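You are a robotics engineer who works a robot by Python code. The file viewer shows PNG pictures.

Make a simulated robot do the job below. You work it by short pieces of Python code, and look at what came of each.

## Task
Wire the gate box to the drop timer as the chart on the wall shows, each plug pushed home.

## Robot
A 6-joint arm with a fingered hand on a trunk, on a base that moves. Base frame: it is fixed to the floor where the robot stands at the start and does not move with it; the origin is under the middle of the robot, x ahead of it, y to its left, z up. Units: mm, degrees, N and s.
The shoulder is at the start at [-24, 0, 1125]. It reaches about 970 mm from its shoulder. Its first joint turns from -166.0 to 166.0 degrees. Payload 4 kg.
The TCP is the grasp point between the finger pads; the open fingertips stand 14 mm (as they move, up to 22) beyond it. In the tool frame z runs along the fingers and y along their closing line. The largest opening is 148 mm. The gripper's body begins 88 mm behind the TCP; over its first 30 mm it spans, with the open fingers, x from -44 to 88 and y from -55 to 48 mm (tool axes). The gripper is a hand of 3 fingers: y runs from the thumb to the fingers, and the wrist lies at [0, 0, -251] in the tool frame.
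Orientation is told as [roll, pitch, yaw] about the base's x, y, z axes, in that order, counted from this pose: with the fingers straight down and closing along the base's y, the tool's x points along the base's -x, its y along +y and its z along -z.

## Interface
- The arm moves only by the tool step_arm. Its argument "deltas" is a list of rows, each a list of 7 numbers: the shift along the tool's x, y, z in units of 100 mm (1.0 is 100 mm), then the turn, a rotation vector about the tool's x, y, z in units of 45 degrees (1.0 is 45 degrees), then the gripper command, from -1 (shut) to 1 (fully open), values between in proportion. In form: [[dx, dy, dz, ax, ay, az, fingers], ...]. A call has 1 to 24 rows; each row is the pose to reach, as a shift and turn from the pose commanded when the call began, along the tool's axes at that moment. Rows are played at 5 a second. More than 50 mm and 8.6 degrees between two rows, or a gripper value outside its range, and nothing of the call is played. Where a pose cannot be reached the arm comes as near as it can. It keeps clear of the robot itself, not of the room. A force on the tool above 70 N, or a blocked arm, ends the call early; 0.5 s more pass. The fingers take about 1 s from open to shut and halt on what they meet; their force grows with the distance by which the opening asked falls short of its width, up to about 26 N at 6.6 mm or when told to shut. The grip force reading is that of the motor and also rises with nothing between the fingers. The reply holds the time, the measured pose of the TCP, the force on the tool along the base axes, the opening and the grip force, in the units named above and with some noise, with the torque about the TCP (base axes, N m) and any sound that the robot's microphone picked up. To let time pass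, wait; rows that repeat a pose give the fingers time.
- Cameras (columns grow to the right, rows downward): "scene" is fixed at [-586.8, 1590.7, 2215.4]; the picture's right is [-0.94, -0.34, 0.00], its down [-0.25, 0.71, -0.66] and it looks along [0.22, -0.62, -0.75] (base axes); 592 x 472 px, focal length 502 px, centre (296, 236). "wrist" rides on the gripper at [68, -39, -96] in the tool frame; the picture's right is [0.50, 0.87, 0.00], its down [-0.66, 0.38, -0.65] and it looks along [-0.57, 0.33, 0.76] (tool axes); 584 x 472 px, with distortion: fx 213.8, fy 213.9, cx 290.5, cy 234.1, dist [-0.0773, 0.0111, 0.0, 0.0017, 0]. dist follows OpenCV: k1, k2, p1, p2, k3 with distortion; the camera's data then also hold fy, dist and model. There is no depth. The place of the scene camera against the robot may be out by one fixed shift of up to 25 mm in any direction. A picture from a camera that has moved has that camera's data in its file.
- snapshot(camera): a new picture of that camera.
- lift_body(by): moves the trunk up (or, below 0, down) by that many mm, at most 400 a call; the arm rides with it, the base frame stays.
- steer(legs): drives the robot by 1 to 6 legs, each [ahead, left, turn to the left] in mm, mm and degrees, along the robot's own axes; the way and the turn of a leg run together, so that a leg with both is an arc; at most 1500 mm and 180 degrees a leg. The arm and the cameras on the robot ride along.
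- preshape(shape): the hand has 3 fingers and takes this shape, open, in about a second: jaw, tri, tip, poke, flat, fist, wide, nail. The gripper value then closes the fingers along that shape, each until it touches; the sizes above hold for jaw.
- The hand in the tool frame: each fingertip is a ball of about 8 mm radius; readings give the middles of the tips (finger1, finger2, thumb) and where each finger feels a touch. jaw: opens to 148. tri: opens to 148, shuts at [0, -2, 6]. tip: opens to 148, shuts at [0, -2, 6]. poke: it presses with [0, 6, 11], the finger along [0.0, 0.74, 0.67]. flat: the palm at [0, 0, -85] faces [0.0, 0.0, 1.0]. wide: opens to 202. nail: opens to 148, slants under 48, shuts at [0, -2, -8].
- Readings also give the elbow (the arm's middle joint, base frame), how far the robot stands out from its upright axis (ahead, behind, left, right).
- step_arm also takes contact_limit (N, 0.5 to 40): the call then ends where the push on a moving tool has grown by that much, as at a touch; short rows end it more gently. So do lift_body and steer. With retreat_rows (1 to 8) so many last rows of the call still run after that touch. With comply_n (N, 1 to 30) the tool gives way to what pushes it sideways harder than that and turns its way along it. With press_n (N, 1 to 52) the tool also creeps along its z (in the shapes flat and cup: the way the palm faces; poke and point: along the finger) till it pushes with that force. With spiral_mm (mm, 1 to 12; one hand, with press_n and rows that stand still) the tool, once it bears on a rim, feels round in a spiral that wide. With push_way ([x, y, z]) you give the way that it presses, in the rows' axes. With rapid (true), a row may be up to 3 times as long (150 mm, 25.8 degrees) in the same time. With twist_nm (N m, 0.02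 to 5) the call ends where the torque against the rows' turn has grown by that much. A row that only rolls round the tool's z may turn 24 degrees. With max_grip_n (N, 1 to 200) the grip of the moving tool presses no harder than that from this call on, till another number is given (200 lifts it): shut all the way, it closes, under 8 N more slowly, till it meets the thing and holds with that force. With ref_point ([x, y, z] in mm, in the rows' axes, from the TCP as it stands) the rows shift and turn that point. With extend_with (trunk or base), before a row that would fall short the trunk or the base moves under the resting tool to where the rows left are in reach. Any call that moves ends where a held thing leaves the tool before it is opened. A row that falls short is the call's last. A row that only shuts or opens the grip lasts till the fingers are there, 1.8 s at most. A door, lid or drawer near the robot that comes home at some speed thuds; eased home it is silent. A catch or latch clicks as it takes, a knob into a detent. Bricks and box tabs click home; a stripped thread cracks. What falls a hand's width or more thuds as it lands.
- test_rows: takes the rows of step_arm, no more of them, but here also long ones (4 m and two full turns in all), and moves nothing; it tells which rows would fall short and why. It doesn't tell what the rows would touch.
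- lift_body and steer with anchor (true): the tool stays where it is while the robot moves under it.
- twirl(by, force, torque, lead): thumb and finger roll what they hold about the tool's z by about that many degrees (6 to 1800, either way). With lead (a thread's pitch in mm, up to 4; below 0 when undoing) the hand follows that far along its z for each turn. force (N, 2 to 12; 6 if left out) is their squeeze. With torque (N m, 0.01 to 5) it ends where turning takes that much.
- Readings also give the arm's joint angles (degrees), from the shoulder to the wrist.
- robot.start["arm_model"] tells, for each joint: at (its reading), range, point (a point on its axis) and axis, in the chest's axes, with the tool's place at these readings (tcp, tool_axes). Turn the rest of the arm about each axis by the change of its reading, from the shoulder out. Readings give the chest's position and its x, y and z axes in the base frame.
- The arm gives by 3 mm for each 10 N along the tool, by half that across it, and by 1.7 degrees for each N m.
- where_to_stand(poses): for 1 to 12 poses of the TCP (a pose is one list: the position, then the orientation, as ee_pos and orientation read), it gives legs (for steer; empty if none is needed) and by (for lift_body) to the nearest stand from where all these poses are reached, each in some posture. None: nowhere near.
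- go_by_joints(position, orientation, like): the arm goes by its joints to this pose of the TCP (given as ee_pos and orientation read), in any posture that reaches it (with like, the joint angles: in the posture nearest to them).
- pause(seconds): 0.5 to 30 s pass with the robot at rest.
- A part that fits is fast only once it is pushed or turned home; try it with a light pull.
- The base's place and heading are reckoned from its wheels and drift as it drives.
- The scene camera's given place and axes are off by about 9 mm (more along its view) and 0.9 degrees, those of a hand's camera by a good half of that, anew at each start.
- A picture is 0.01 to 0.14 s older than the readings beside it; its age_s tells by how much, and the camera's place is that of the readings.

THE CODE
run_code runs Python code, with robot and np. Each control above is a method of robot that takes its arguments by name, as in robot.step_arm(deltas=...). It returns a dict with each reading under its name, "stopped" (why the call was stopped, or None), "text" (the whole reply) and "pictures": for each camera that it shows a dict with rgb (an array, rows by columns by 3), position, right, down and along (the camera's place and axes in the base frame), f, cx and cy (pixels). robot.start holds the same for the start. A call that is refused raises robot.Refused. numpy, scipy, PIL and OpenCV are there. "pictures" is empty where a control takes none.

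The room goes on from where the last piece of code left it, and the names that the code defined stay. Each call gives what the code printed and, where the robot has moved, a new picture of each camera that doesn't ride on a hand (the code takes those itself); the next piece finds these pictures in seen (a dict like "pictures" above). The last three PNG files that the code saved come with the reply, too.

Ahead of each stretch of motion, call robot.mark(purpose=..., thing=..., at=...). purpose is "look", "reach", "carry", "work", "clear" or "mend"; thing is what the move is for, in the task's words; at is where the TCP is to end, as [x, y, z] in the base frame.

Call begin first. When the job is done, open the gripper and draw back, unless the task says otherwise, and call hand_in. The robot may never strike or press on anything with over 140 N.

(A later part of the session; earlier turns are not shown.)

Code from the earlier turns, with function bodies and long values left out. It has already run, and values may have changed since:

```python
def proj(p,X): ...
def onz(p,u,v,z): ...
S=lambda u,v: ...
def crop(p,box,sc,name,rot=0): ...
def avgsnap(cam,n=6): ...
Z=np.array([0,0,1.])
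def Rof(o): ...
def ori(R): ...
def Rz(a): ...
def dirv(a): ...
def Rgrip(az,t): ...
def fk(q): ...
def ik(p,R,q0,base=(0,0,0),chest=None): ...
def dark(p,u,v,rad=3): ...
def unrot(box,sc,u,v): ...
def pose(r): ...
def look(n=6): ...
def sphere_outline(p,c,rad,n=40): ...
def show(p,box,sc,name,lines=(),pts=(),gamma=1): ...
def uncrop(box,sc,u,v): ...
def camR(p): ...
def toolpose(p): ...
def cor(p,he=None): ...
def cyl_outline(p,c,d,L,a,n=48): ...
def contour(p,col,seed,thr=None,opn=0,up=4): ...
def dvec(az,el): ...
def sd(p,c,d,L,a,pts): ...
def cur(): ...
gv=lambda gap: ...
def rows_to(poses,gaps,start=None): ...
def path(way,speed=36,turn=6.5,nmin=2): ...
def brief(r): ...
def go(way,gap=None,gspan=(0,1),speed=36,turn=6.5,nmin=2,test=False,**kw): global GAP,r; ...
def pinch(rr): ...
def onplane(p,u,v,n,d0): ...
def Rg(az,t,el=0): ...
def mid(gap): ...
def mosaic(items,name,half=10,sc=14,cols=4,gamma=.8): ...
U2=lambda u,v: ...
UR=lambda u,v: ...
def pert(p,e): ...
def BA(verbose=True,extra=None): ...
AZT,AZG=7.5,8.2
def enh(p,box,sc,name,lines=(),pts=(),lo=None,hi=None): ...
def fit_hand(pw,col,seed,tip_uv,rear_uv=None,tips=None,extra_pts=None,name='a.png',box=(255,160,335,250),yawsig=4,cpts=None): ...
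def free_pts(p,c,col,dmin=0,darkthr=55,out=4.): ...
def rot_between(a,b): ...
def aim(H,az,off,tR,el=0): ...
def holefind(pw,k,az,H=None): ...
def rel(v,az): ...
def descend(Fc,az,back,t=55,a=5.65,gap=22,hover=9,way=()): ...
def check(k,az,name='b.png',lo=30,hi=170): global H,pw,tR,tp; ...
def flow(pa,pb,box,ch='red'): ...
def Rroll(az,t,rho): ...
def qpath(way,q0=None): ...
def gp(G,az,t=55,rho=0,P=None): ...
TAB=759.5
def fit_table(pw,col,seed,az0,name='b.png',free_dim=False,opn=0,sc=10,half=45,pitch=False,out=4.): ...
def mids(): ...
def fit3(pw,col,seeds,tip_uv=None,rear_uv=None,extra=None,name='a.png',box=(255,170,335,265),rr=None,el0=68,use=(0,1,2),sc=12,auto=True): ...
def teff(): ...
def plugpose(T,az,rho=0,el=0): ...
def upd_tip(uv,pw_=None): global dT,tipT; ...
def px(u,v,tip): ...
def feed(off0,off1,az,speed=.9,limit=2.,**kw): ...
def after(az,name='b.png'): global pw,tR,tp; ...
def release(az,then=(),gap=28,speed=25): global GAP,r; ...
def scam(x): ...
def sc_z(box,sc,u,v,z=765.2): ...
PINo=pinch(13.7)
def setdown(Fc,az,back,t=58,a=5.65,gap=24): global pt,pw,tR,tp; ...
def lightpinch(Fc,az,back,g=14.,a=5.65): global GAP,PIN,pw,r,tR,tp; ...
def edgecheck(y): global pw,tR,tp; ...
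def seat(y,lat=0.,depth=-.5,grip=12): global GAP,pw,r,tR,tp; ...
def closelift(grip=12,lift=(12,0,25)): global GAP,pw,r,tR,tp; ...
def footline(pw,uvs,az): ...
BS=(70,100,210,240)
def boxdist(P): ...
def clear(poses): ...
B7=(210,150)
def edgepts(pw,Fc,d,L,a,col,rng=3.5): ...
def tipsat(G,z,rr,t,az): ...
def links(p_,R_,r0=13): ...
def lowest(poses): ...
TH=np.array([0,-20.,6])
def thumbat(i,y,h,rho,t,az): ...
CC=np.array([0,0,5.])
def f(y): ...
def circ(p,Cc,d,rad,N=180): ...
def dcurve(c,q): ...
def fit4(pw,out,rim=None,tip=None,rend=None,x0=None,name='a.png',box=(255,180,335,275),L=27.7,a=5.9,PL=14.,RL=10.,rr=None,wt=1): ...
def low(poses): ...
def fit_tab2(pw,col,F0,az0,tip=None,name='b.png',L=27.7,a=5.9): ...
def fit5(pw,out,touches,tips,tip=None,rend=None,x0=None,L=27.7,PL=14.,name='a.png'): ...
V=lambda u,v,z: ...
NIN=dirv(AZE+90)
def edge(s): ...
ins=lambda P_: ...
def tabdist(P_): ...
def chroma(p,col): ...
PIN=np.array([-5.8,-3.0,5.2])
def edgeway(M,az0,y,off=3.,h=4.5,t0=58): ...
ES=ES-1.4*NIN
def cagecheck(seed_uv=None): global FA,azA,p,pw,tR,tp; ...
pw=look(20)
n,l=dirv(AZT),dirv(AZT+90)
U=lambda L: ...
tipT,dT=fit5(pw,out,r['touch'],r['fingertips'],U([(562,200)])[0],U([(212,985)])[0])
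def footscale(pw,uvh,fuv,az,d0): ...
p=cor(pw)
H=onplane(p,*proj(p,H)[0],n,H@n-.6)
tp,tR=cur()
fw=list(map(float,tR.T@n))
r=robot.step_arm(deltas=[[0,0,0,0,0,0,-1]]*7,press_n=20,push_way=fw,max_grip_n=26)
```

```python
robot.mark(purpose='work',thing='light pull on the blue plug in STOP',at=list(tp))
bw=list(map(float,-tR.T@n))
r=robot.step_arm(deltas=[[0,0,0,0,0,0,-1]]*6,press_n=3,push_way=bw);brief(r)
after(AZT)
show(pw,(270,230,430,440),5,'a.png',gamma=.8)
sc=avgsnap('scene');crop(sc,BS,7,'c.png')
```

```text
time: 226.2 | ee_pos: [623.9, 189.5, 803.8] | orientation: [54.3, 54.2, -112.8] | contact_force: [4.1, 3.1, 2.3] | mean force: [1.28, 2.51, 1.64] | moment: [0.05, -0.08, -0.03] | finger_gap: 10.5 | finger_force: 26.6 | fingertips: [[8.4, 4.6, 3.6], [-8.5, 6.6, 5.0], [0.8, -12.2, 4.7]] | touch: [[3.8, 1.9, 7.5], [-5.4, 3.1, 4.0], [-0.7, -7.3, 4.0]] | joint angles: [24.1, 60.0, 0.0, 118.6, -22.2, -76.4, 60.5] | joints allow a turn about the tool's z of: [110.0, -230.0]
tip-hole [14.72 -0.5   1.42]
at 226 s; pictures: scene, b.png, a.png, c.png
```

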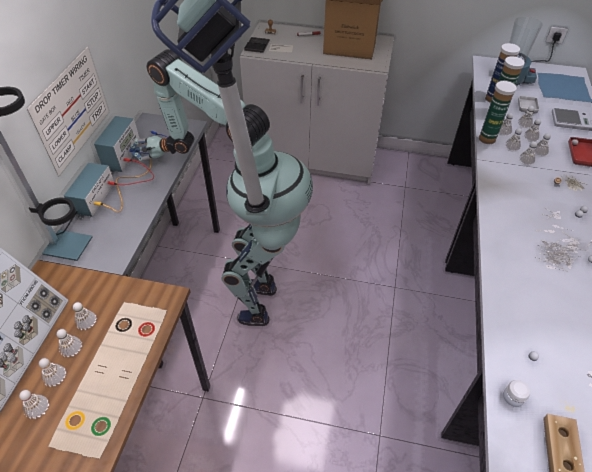

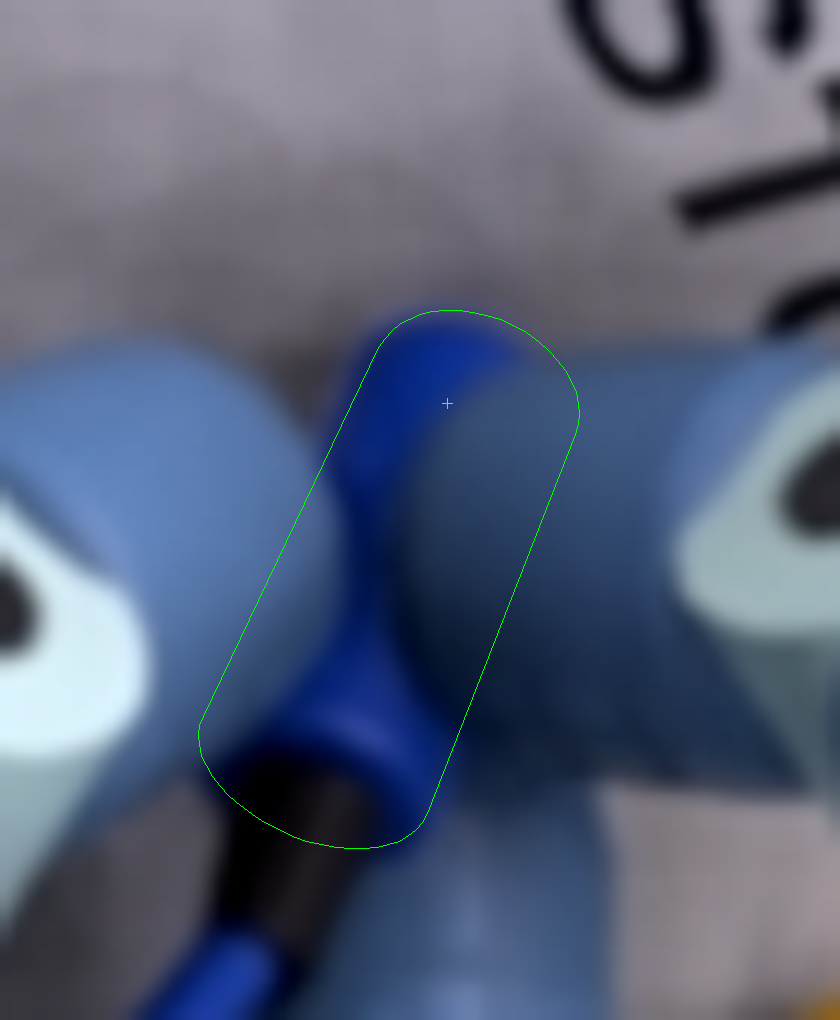

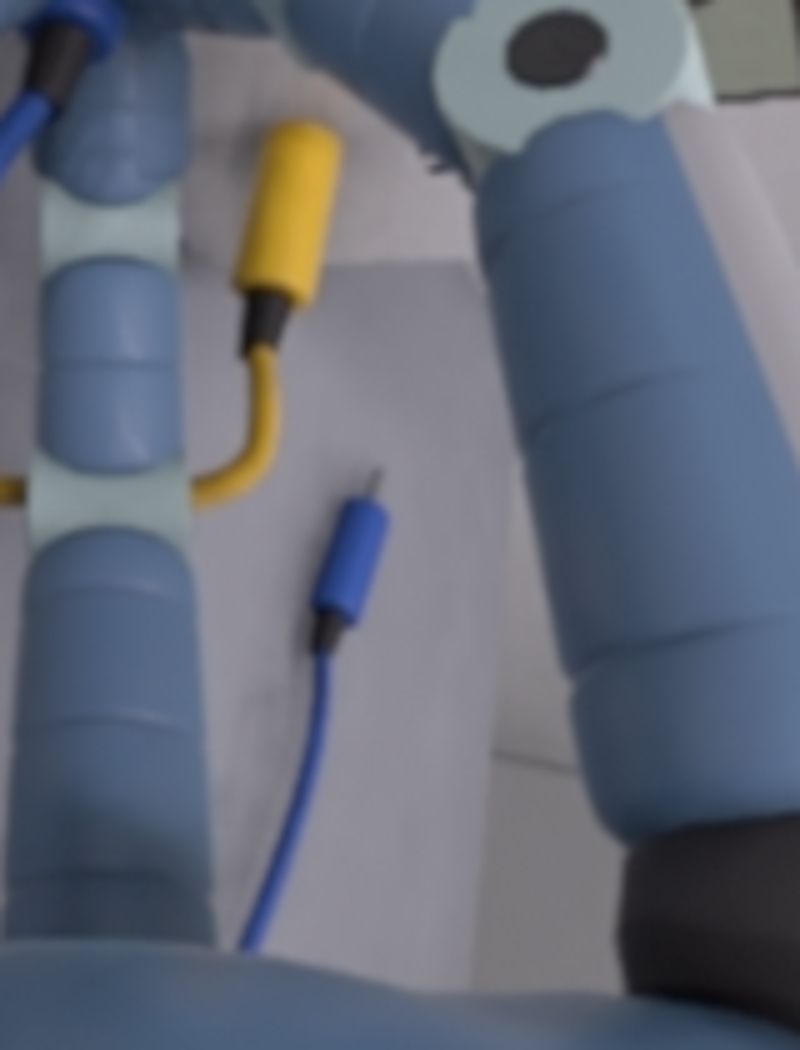

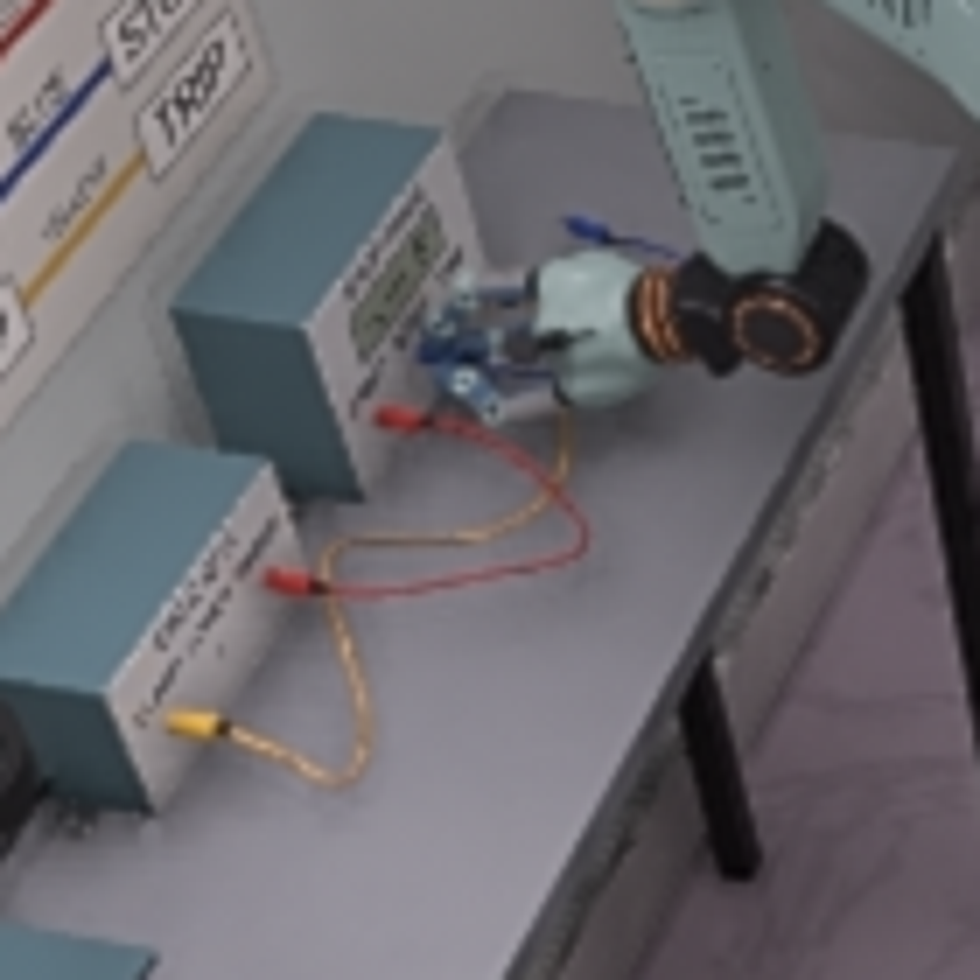

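```python
p=cor(pw)
for nm,uv in dict(tip=(378,470),f=(367,503),r=(336,612),rel=(324,655),c1=(312,770),c2=(252,945)).items(): print(nm,V(*uv,765.3) if False else onz(p,*uncrop((270,230),5,*uv),765.3))
for uv in[(568,222),(604,236),(675,253)]: print('scene',sc_z(BS,7,*uv,765))
Pf,Pr=onz(p,*uncrop((270,230),5,367,503),765.3),onz(p,*uncrop((270,230),5,324,655),765.3)
azA=np.degrees(np.arctan2(*(Pf-Pr)[[1,0]]));print(azA)
```

```text
tip [668.98   6.84 765.3 ]
f [658.84   9.15 765.3 ]
r [630.28  13.03 765.3 ]
rel [620.19  14.21 765.3 ]
c1 [598.95   7.45 765.3 ]
c2 [564.81  16.23 765.3 ]
scene [657.69  11.33 765.  ]
scene [627.62  16.5  765.  ]
scene [574.54  16.7  765.  ]
-7.465151135202189
at 226 s; pictures: none, as the robot has not moved
```

```python
FA=np.array([658,9.5,765.4]);G=FA-21*dirv(azA)
W=[gp([606,135,848],3,64,P=PINo),gp([620,45,825],-5,60,P=PINo),gp(np.r_[(G+3*dirv(azA+90))[:2],785],azA,58,P=PINo)]
tp,tR=cur()
ps=go([(tp-5*n+6*Z,tR),(tp-14*n+34*Z,tR)]+W,speed=22,turn=7,test=True);clear(ps)
robot.mark(purpose='clear',thing='blue plug in STOP',at=list(tp-14*n+34*Z))
r=robot.step_arm(deltas=[[0,0,0,0,0,0,gv(24)]],max_grip_n=7);GAP=24;brief(r)
tp,tR=cur()
robot.mark(purpose='reach',thing='other blue lead plug',at=list(W[-1][0]))
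go([(tp-5*n+6*Z,tR),(tp-14*n+34*Z,tR)]+W,speed=22,turn=7)
pw=look(16);tp,tR=toolpose(pw)
show(pw,(0,0,584,472),2,'a.png',gamma=.8);show(pw,(210,150,370,310),7,'b.png',gamma=.7)
sc=avgsnap('scene');crop(sc,BS,7,'c.png')
```

```text
13 every row is in reach
fingertips at the last pose, as now bent (base frame): [[643.0, 13.0, 799.0], [635.0, 3.0, 787.0], [637.0, 24.0, 786.0]]
[617. 190. 812.] [ 27. 110. 136. 269.  50.  81.  81.] [ 50. 121.  89. 137. 122.  38.  37.]
[611. 189. 833.] [ 34. 117. 143. 276.  57.  87.  88.] [ 71. 142. 110. 158. 143.  58.  58.]
[607. 184. 844.] [ 38. 119. 146. 280.  62.  93.  91.] [ 82. 156. 124. 175. 155.  71.  71.]
[605. 163. 853.] [ 43. 122. 150. 284.  67. 100.  95.] [ 90. 167. 136. 192. 164.  81.  81.]
[604. 139. 857.] [ 48. 123. 152. 287.  70. 106.  98.] [ 94. 174. 144. 205. 168.  87.  87.]
[604. 119. 856.] [ 50. 122. 153. 287.  71. 111.  99.] [ 93. 174. 145. 209. 167.  87.  87.]
[607.  98. 852.] [ 50. 118. 152. 285.  69. 117.  98.] [ 90. 172. 143. 209. 164.  84.  84.]
[610.  77. 847.] [ 51. 113. 150. 281.  66. 125.  95.] [ 84. 167. 139. 207. 159.  80.  80.]
[614.  58. 840.] [ 58. 106. 148. 276.  68. 134.  91.] [ 77. 162. 134. 203. 152.  74.  74.]
[619.  43. 832.] [ 67.  99. 146. 269.  73. 141.  87.] [ 69. 155. 128. 198. 144.  67.  67.]
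[625.  30. 820.] [ 75.  91. 143. 261.  78. 146.  82.] [ 57. 143. 116. 189. 132.  55.  55.]
[632.  20. 803.] [ 82.  82. 140. 251.  84. 150.  76.] [ 40. 127. 101. 175. 115.  38.  38.]
[636.  15. 794.] [ 85.  78. 138. 246.  86. 151.  73.] [ 31. 118.  92. 167. 106.  30.  30.]
time: 227.9 | ee_pos: [624.0, 189.6, 803.9] | orientation: [54.4, 54.2, -112.7] | contact_force: [-0.1, 1.2, 1.4] | mean force: [0.44, 0.33, 0.52] | moment: [-0.05, 0.03, 0.03] | finger_gap: 25.2 | finger_force: 0.0 | fingertips: [[17.8, 10.6, 5.8], [-20.1, 11.4, 6.6], [0.3, -20.7, 6.3]] | joint angles: [24.1, 60.0, 0.0, 118.6, -22.2, -76.4, 60.4] | joints allow a turn about the tool's z of: [110.0, -230.0]
time: 231.1 | ee_pos: [633.8, 12.8, 793.8] | orientation: [38.2, 46.9, -140.4] | contact_force: [0.0, -0.3, 0.8] | moment: [0.0, -0.04, -0.01] | finger_gap: 23.3 | finger_force: 0.1 | fingertips: [[17.8, 10.6, 5.8], [-17.4, 10.6, 5.4], [0.3, -20.7, 6.3]] | joint angles: [37.6, 56.9, 0.0, 108.0, -25.7, -51.0, 69.6] | joints allow a turn about the tool's z of: [100.0, -240.0]
at 231 s; pictures: scene, a.png, b.png, c.png
```

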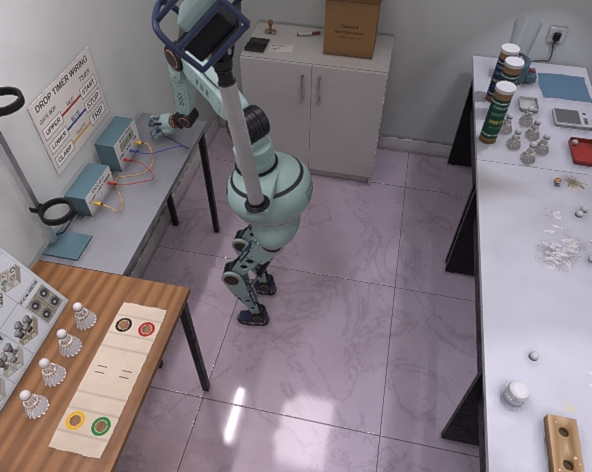

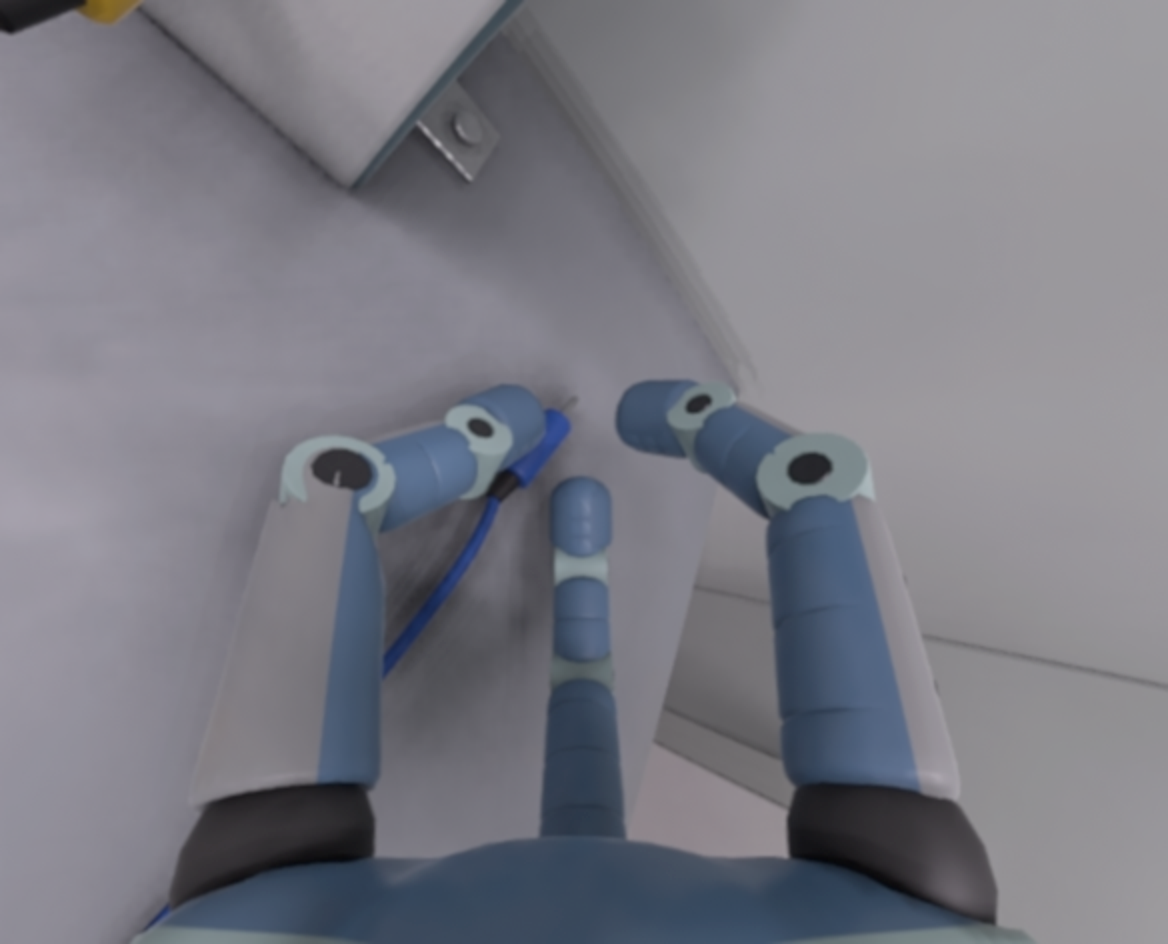

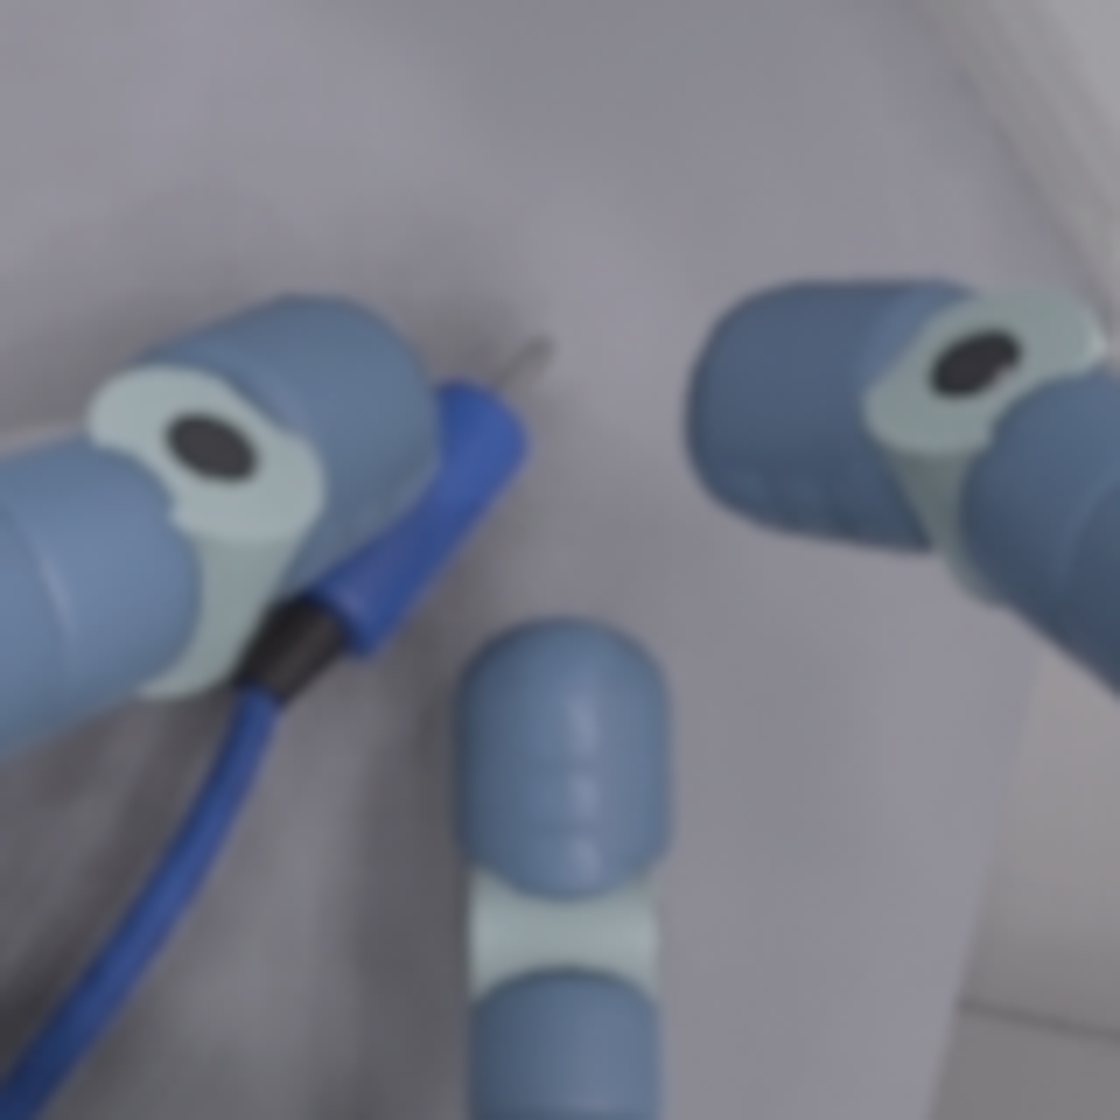

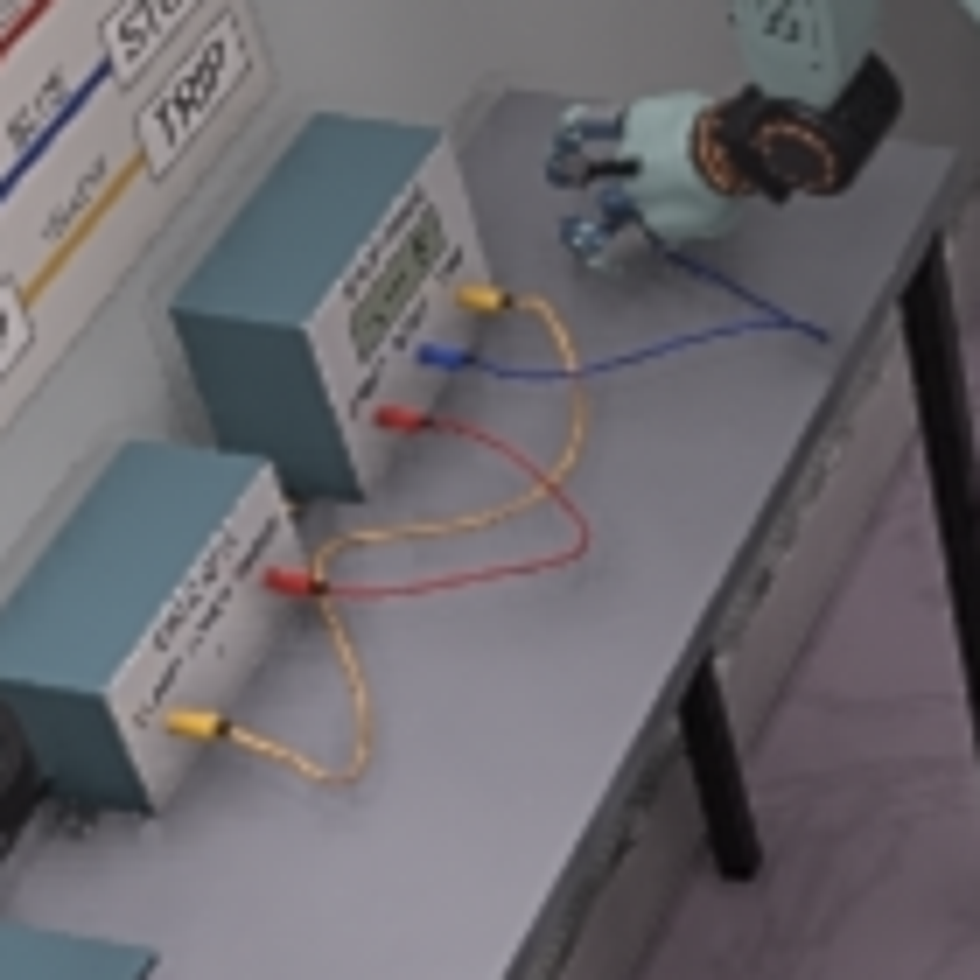

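```python
F0,az0=fit_table(pw,'blue',uncrop(B7,7,470,460),-10,name=None,out=3.)
FA,azA=fit_tab2(pw,'blue',F0,az0,uncrop(B7,7,552,338),name='a.png')
robot.mark(purpose='reach',thing='other blue lead plug',at=list(FA-21*dirv(azA)+[0,0,10]))
setdown(FA,azA,21,t=58,a=5.65)
F0,az0=fit_table(pw,'blue',proj(cor(pw),FA-10*dirv(azA))[0],azA,name=None,out=3.)
FA,azA=fit_tab2(pw,'blue',F0,az0)
```

```text
blue front [656.77   7.91 765.4 ] az -11.7 el -0.0 L 27.7 a 5.90 res 0.14 n 94
fit2 [656.86   7.89 -11.81] 0.24 50
time: 233.0 | ee_pos: [634.8, 11.6, 778.6] | orientation: [38.0, 47.0, -144.4] | contact_force: [0.2, -0.6, 1.0] | moment: [-0.01, 0.02, 0.01] | finger_gap: 22.9 | finger_force: 0.2 | fingertips: [[17.8, 10.6, 5.8], [-17.4, 10.6, 5.4], [-0.1, -19.1, 6.0]] | touch: [-, -, [-5.4, -20.6, 14.7]] | joint angles: [35.8, 58.4, 0.0, 107.7, -18.8, -51.4, 68.0] | joints allow a turn about the tool's z of: [100.0, -240.0] | stopped in row 7: the force on the tool changed by as much as was asked; the commanded pose now lies on the row's line, as far along as the tool got
off [-0.66 -0.37  1.66] [793.4, 767.9, 767.7]
blue front [654.5    8.97 765.4 ] az -11.2 el -0.0 L 27.7 a 5.90 res 0.16 n 98
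fit2 [654.49   8.82 -12.16] 0.15 40
at 233 s; pictures: scene, a.png, b.png
```

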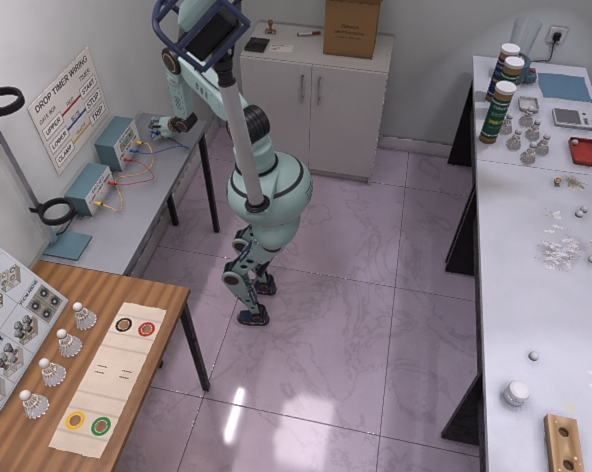

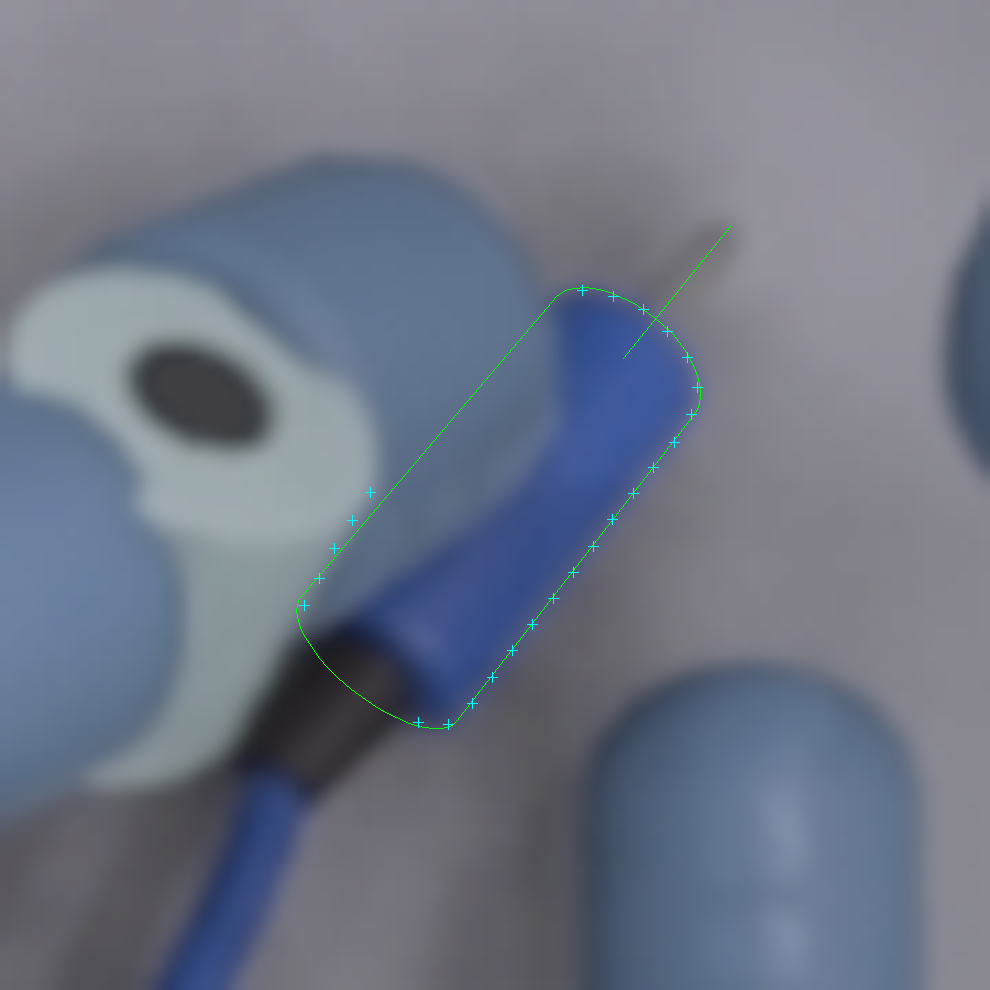

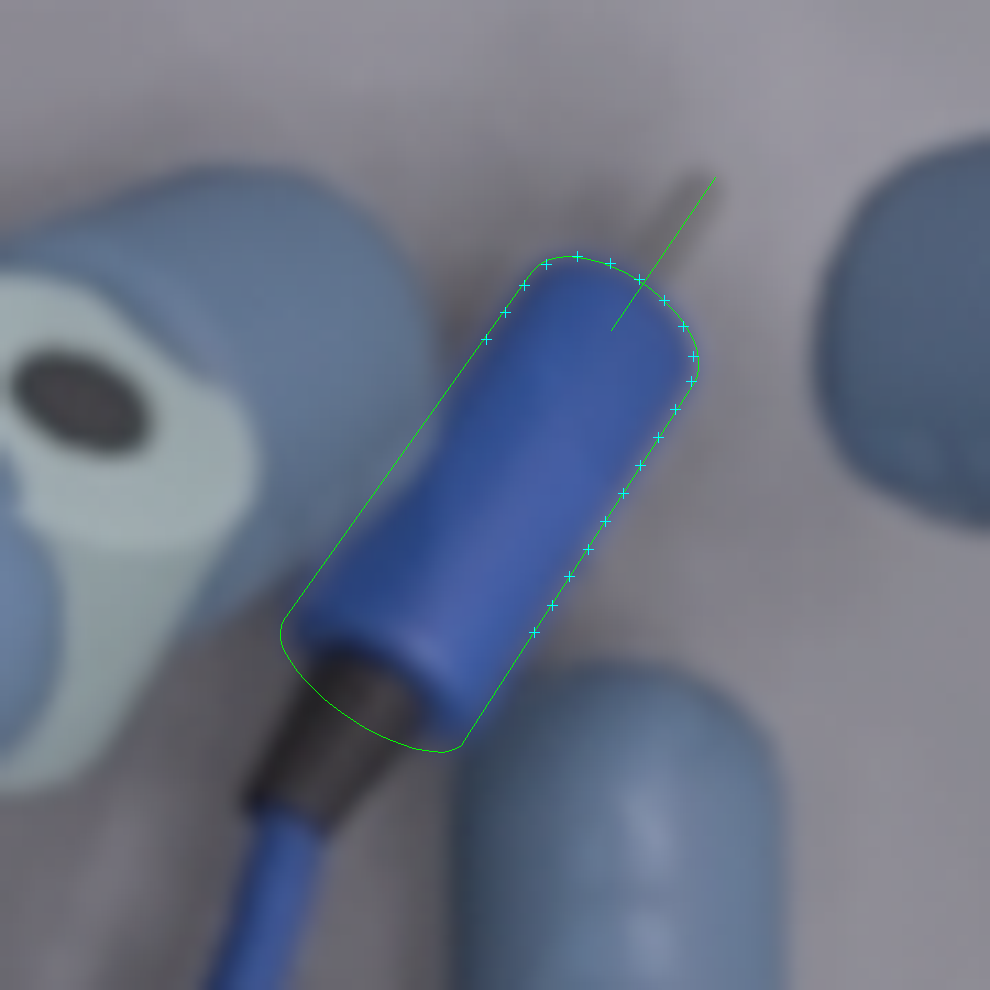

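```python
lightpinch(FA,azA,20.5,g=14.0)
show(pw,(210,150,370,310),7,'a.png',gamma=.7);print(PIN)
```

```text
time: 234.9 | ee_pos: [633.0, 13.6, 777.1] | orientation: [38.2, 47.1, -144.4] | contact_force: [0.0, 0.0, 5.8] | mean force: [0.03, 0.36, 3.27] | moment: [0.03, -0.01, 0.04] | finger_gap: 14.3 | finger_force: 3.9 | fingertips: [[8.2, 5.3, 3.7], [-9.7, 7.9, 4.9], [0.4, -13.6, 5.5]] | touch: [-, [-9.4, 2.5, 6.0], [-4.0, -11.3, 9.5]] | joint angles: [35.7, 59.0, 0.0, 107.7, -18.6, -52.2, 67.8] | joints allow a turn about the tool's z of: [100.0, -240.0]
[array([641.1,  12. , 782. ]), array([632.5,   2.4, 769.3]), array([636.7,  25.7, 767.4])]
[-4.65 -2.85  5.2 ]
at 235 s; pictures: scene, a.png
```

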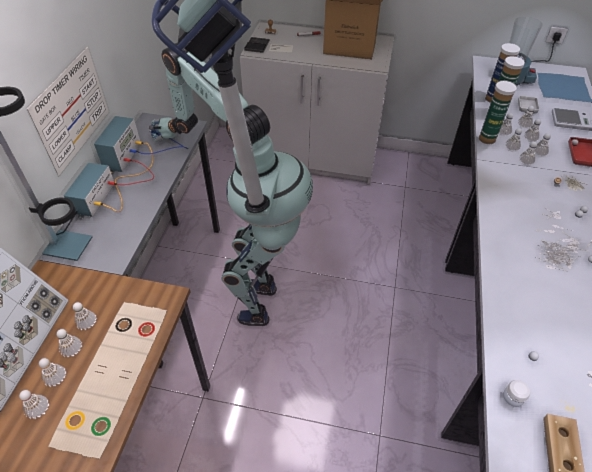

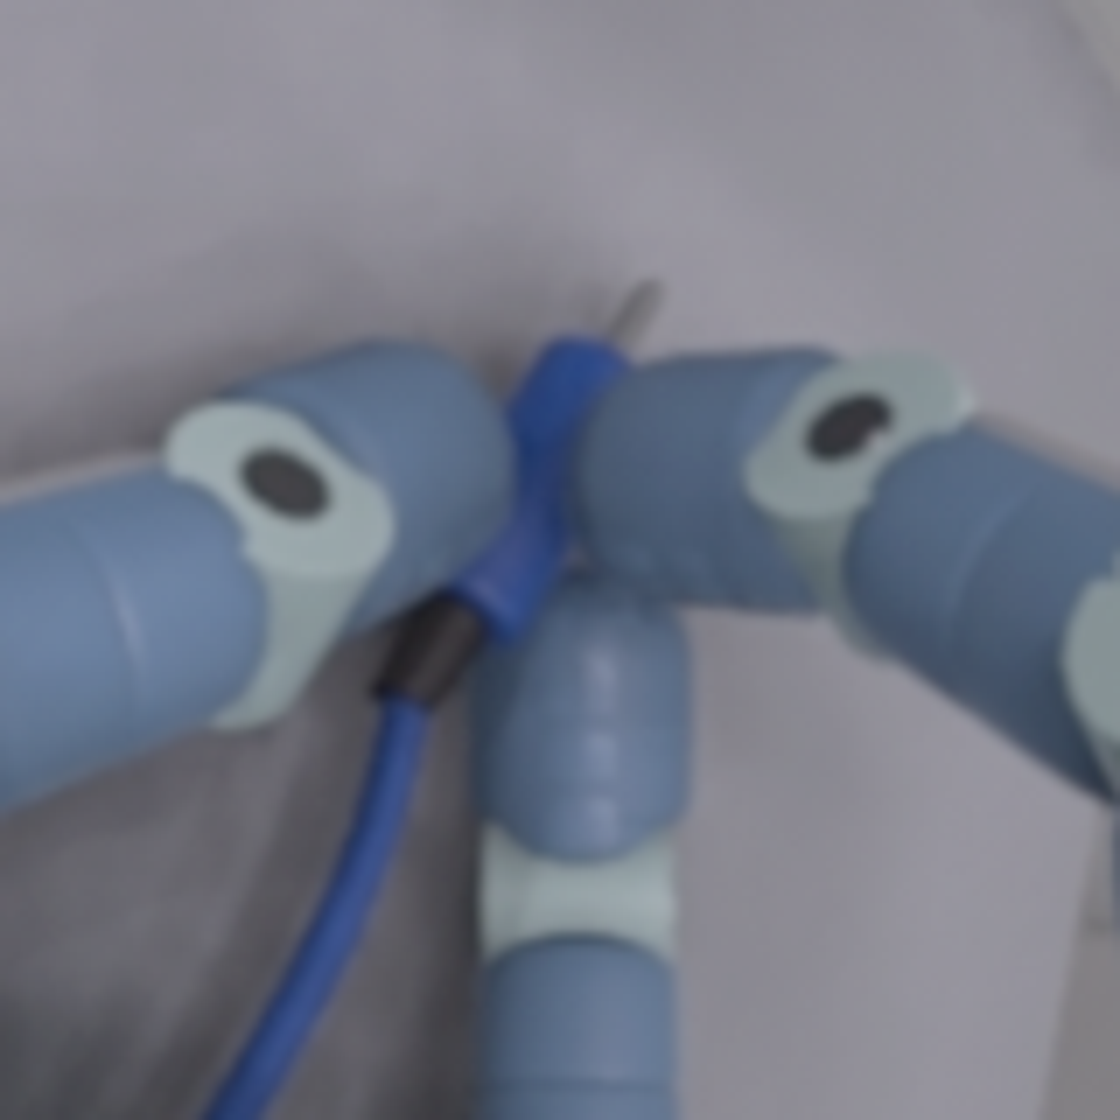

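```python
PIN=np.array([-5.6,-3.0,5.2]);yE=602
tp,tR=cur();M=tp+tR@PIN;print(M)
e=edge(yE)+6.5*NIN;z=M[2]+3
W=[gp([M[0],M[1],z+3],azA,58),gp([(M[0]+e[0])/2+6,(M[1]+e[1])/2,z+4],-12,58),gp([e[0],e[1],z+2],-11,58)]
ps=go(W,speed=12,turn=6,test=True)
robot.mark(purpose='carry',thing='blue lead plug to the bench edge for a firm grip',at=list(W[-1][0]))
go(W,speed=12,turn=6)
edgecheck(yE);sc=avgsnap('scene');crop(sc,BS,7,'c.png')
```

```text
[634.02  13.77 767.58]
16 every row is in reach
fingertips at the last pose, as now bent (base frame): [[608.0, -135.0, 786.0], [599.0, -146.0, 773.0], [603.0, -123.0, 771.0]]
time: 238.6 | ee_pos: [599.9, -134.6, 779.9] | orientation: [38.9, 47.1, -143.7] | contact_force: [0.0, -0.1, -0.3] | moment: [0.02, -0.01, 0.0] | finger_gap: 12.7 | finger_force: 0.6 | fingertips: [[11.1, 5.8, 5.4], [-12.1, 7.1, 5.8], [-0.6, -15.1, 5.9]] | touch: [-, [-10.5, 1.4, 8.0], [-5.3, -9.5, 6.1]] | joint angles: [52.4, 63.2, 0.0, 95.4, -41.6, -48.0, 78.2] | joints allow a turn about the tool's z of: [90.0, -250.0]
mid-ridge along u 3.9 lateral(left) 10.6
at 239 s; pictures: scene, a.png, c.png
```

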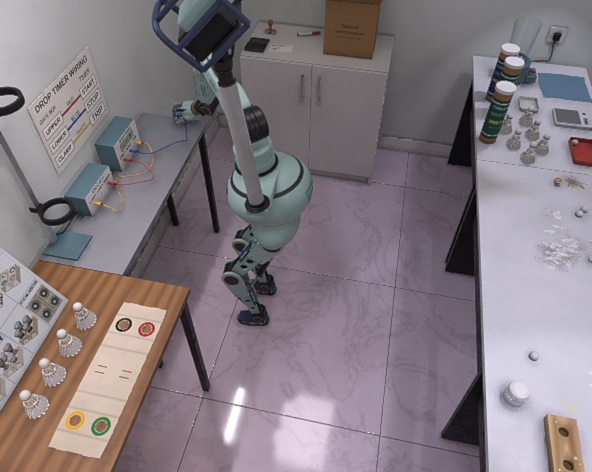

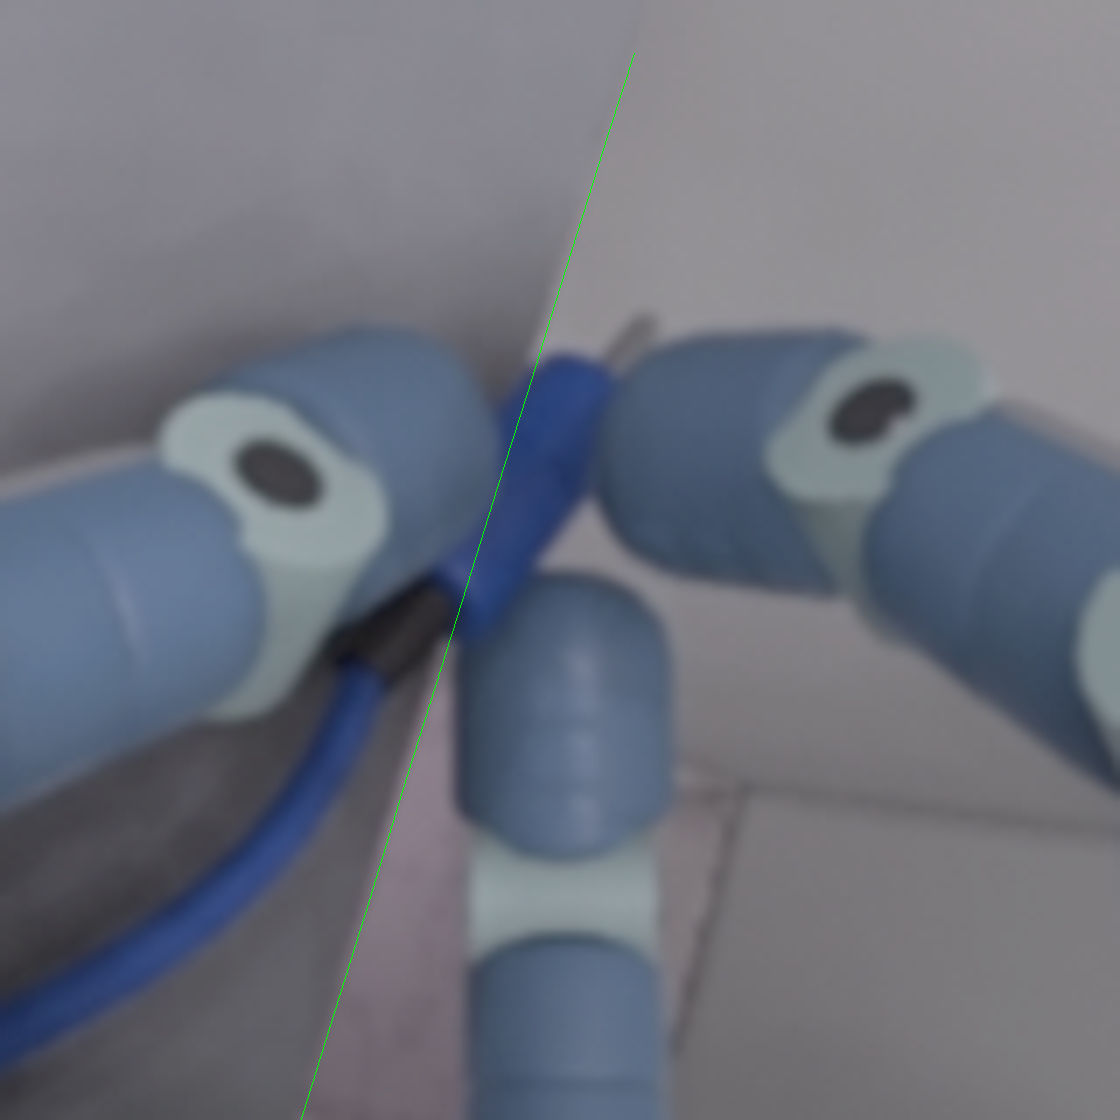

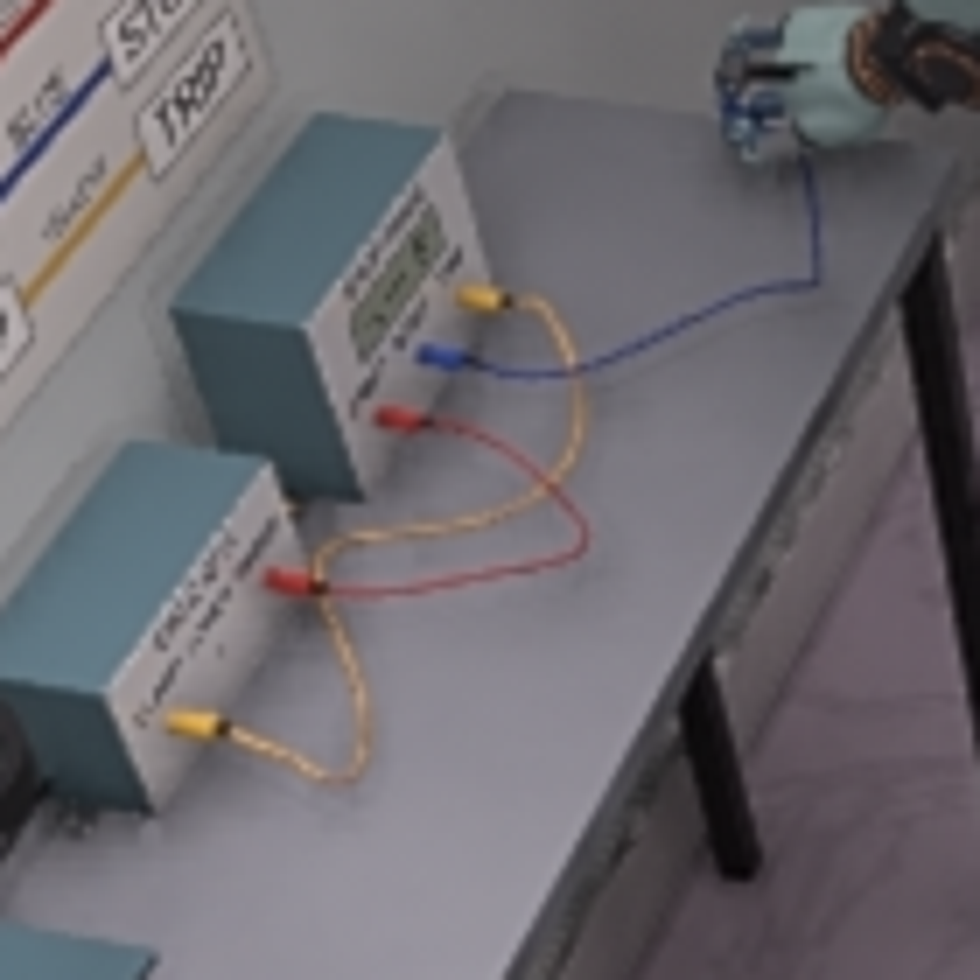

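```python
pw=look(16);p=cor(pw);tp,tR=toolpose(pw)
F0,az0=fit_table(pw,'blue',uncrop(B7,7,550,420),-15,name=None,out=3.)
FA,azA=fit_tab2(pw,'blue',F0,az0,uncrop(B7,7,652,316))
eo=[]
for uv in[(632,45),(585,190),(537,345),(432,665),(385,830),(340,980)]: P_=onz(p,*uncrop(B7,7,*uv),TAB);eo.append(ins(P_));print(P_,ins(P_).round(1))
for b in(0,14,21,28): print(b,FA-b*dirv(azA),(ins(FA-b*dirv(azA))-np.mean(eo[2:4])).round(1))
print([(tp+tR@np.array(t_)).round(1) for t_ in r['fingertips']],ins(np.array([(tp+tR@np.array(t_)) for t_ in r['fingertips']])))
```

```text
blue front [ 622.07 -139.89  765.4 ] az -16.6 el -0.0 L 27.7 a 5.90 res 0.36 n 53
fit2 [ 622.23 -140.14  -18.04] 0.25 26
[ 663.04 -132.13  759.5 ] 0.2
[ 644.93 -134.34  759.5 ] 0.3
[ 627.18 -136.75  759.5 ] 0.2
[ 593.68 -140.5   759.5 ] 0.7
[ 578.28 -142.99  759.5 ] 0.2
[ 564.78 -144.88  759.5 ] 0.1
0 [ 622.23 -140.14  765.4 ] -3.0
14 [ 608.92 -135.8   765.4 ] 3.0
21 [ 602.26 -133.63  765.4 ] 6.0
28 [ 595.61 -131.47  765.4 ] 9.0
[array([ 610.5, -135.6,  786.5]), array([ 598.2, -146.2,  769.8]), array([ 602.6, -121.6,  768.7])] [ 3.46 -5.45 18.38]
at 239 s; pictures: b.png
```

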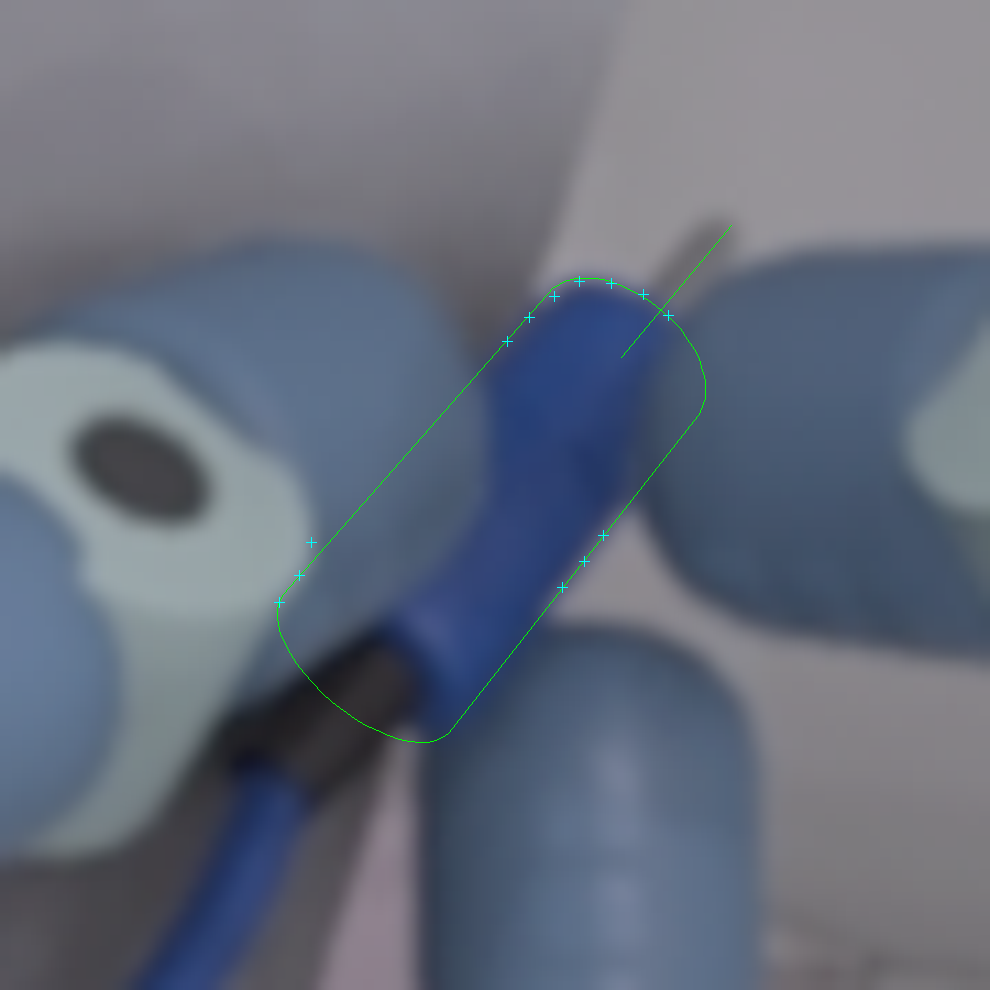

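```python
ES=ES+.4*NIN
Pb=FA-20.5*dirv(azA);v_=-dirv(-11+90)*.953+dirv(-11)*.265;C=Pb+v_*(ins(Pb)+2.7)/(-v_@NIN);C[2]=765.9
Wc=gp(C,-11,58,36,P=CC);Tf=Wc[0]+Wc[1]@TH
for r0 in(20,11.5): Lk=links(*Wc,r0);print(ins(Lk).round(1),(Lk[:,2]-TAB).round(1))
Tn=tp+tR@np.array(r['fingertips'][2]);print(Tn,Tf,C,Pb)
W=[gp(Tf+5*NIN+2.2*Z,-11,58,5,P=TH),gp(Tf+2.5*NIN+1.3*Z,-11,58,21,P=TH),Wc]
ps=go(W,speed=3,turn=5,test=True,gap=24,gspan=(0,.2))
for p_,R_ in ps: Lk=links(p_,R_,20);print(ins(Lk[[0,3]]).round(1),(Lk[[0,3],2]-TAB).round(1),tabdist(Lk).min().round(1))
```

```text
[ -9.6 -15.6 -21.7  17.   32.3  46.2] [-10.6 -17.8 -16.9   9.7  18.8  35. ]
[ -6.7 -12.6 -19.9   8.6  23.9  41.1] [ -3.4 -10.6 -12.6   8.3  17.4  34.2]
[ 602.6  -121.57  768.72] [ 602.73 -122.51  768.79] [ 603.42 -142.31  765.9 ] [ 602.74 -133.79  765.4 ]
9 every row is in reach
fingertips at the last pose, as now bent (base frame): [[609.0, -149.0, 776.0], [600.0, -148.0, 755.0], [603.0, -127.0, 769.0]]
[-10.2  22.6] [ 8.9 10.2] 10.2
[-10.6  22. ] [ 8.5 12.4] 12.4
[-11.   21.3] [ 5.9 12.6] 12.4
[-11.1  20.5] [ 2.5 11.9] 11.4
[-11.1  19.7] [-0.8 11.1] 11.1
[-10.9  19. ] [-3.7 10.8] 10.8
[-10.5  18.2] [-6.6 10.4] 10.4
[-9.9 17.4] [-9.3 10. ] 9.9
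[-9.6 17. ] [-10.6   9.7] 9.6
at 239 s; pictures: scene
```

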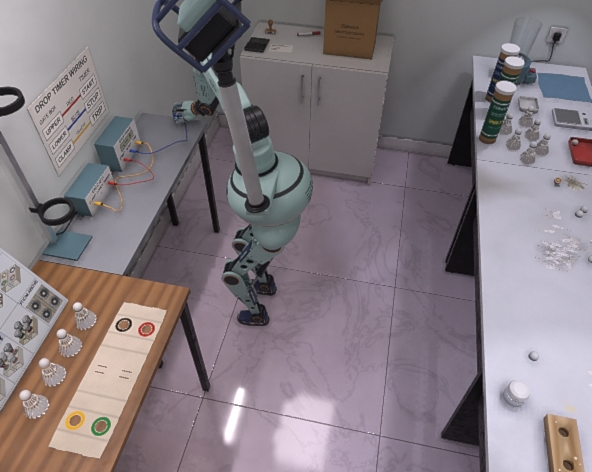

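```python
W[-1]=Wc=gp(C-.5*NIN,-11,58,36,P=CC)
robot.mark(purpose='reach',thing='blue lead plug at the bench edge',at=list(Wc[0]))
go(W,speed=3,turn=5,gap=24,gspan=(0,.2),contact_limit=3)
cagecheck()
```

```text
time: 240.8 | ee_pos: [599.1, -143.2, 768.6] | orientation: [-21.4, 62.6, 165.6] | contact_force: [0.7, 0.4, -0.6] | moment: [0.03, 0.01, 0.02] | finger_gap: 23.9 | finger_force: 0.0 | fingertips: [[16.9, 9.7, 5.9], [-17.1, 10.4, 4.8], [-0.4, -20.7, 5.3]] | touch: [-, [-16.9, 2.7, 6.9], -] | joint angles: [59.6, 73.2, 0.0, 78.1, -71.3, -60.1, 129.2] | joints allow a turn about the tool's z of: [40.0, -300.0]
blue front [ 608.43 -156.53  765.4 ] az -61.0 el -0.0 L 27.7 a 5.90 res 0.26 n 104
fit2 [ 608.67 -156.74  -60.2 ] 0.19 50
0 -17.7 tool [ 3.13 14.51  8.89]
14 -4.7 tool [-1.36  2.    4.48]
21 1.7 tool [-3.6  -4.25  2.27]
28 8.2 tool [ -5.84 -10.5    0.07]
centre -3.0 766.7 b of centre 15.2
at 241 s; pictures: scene, a.png
```

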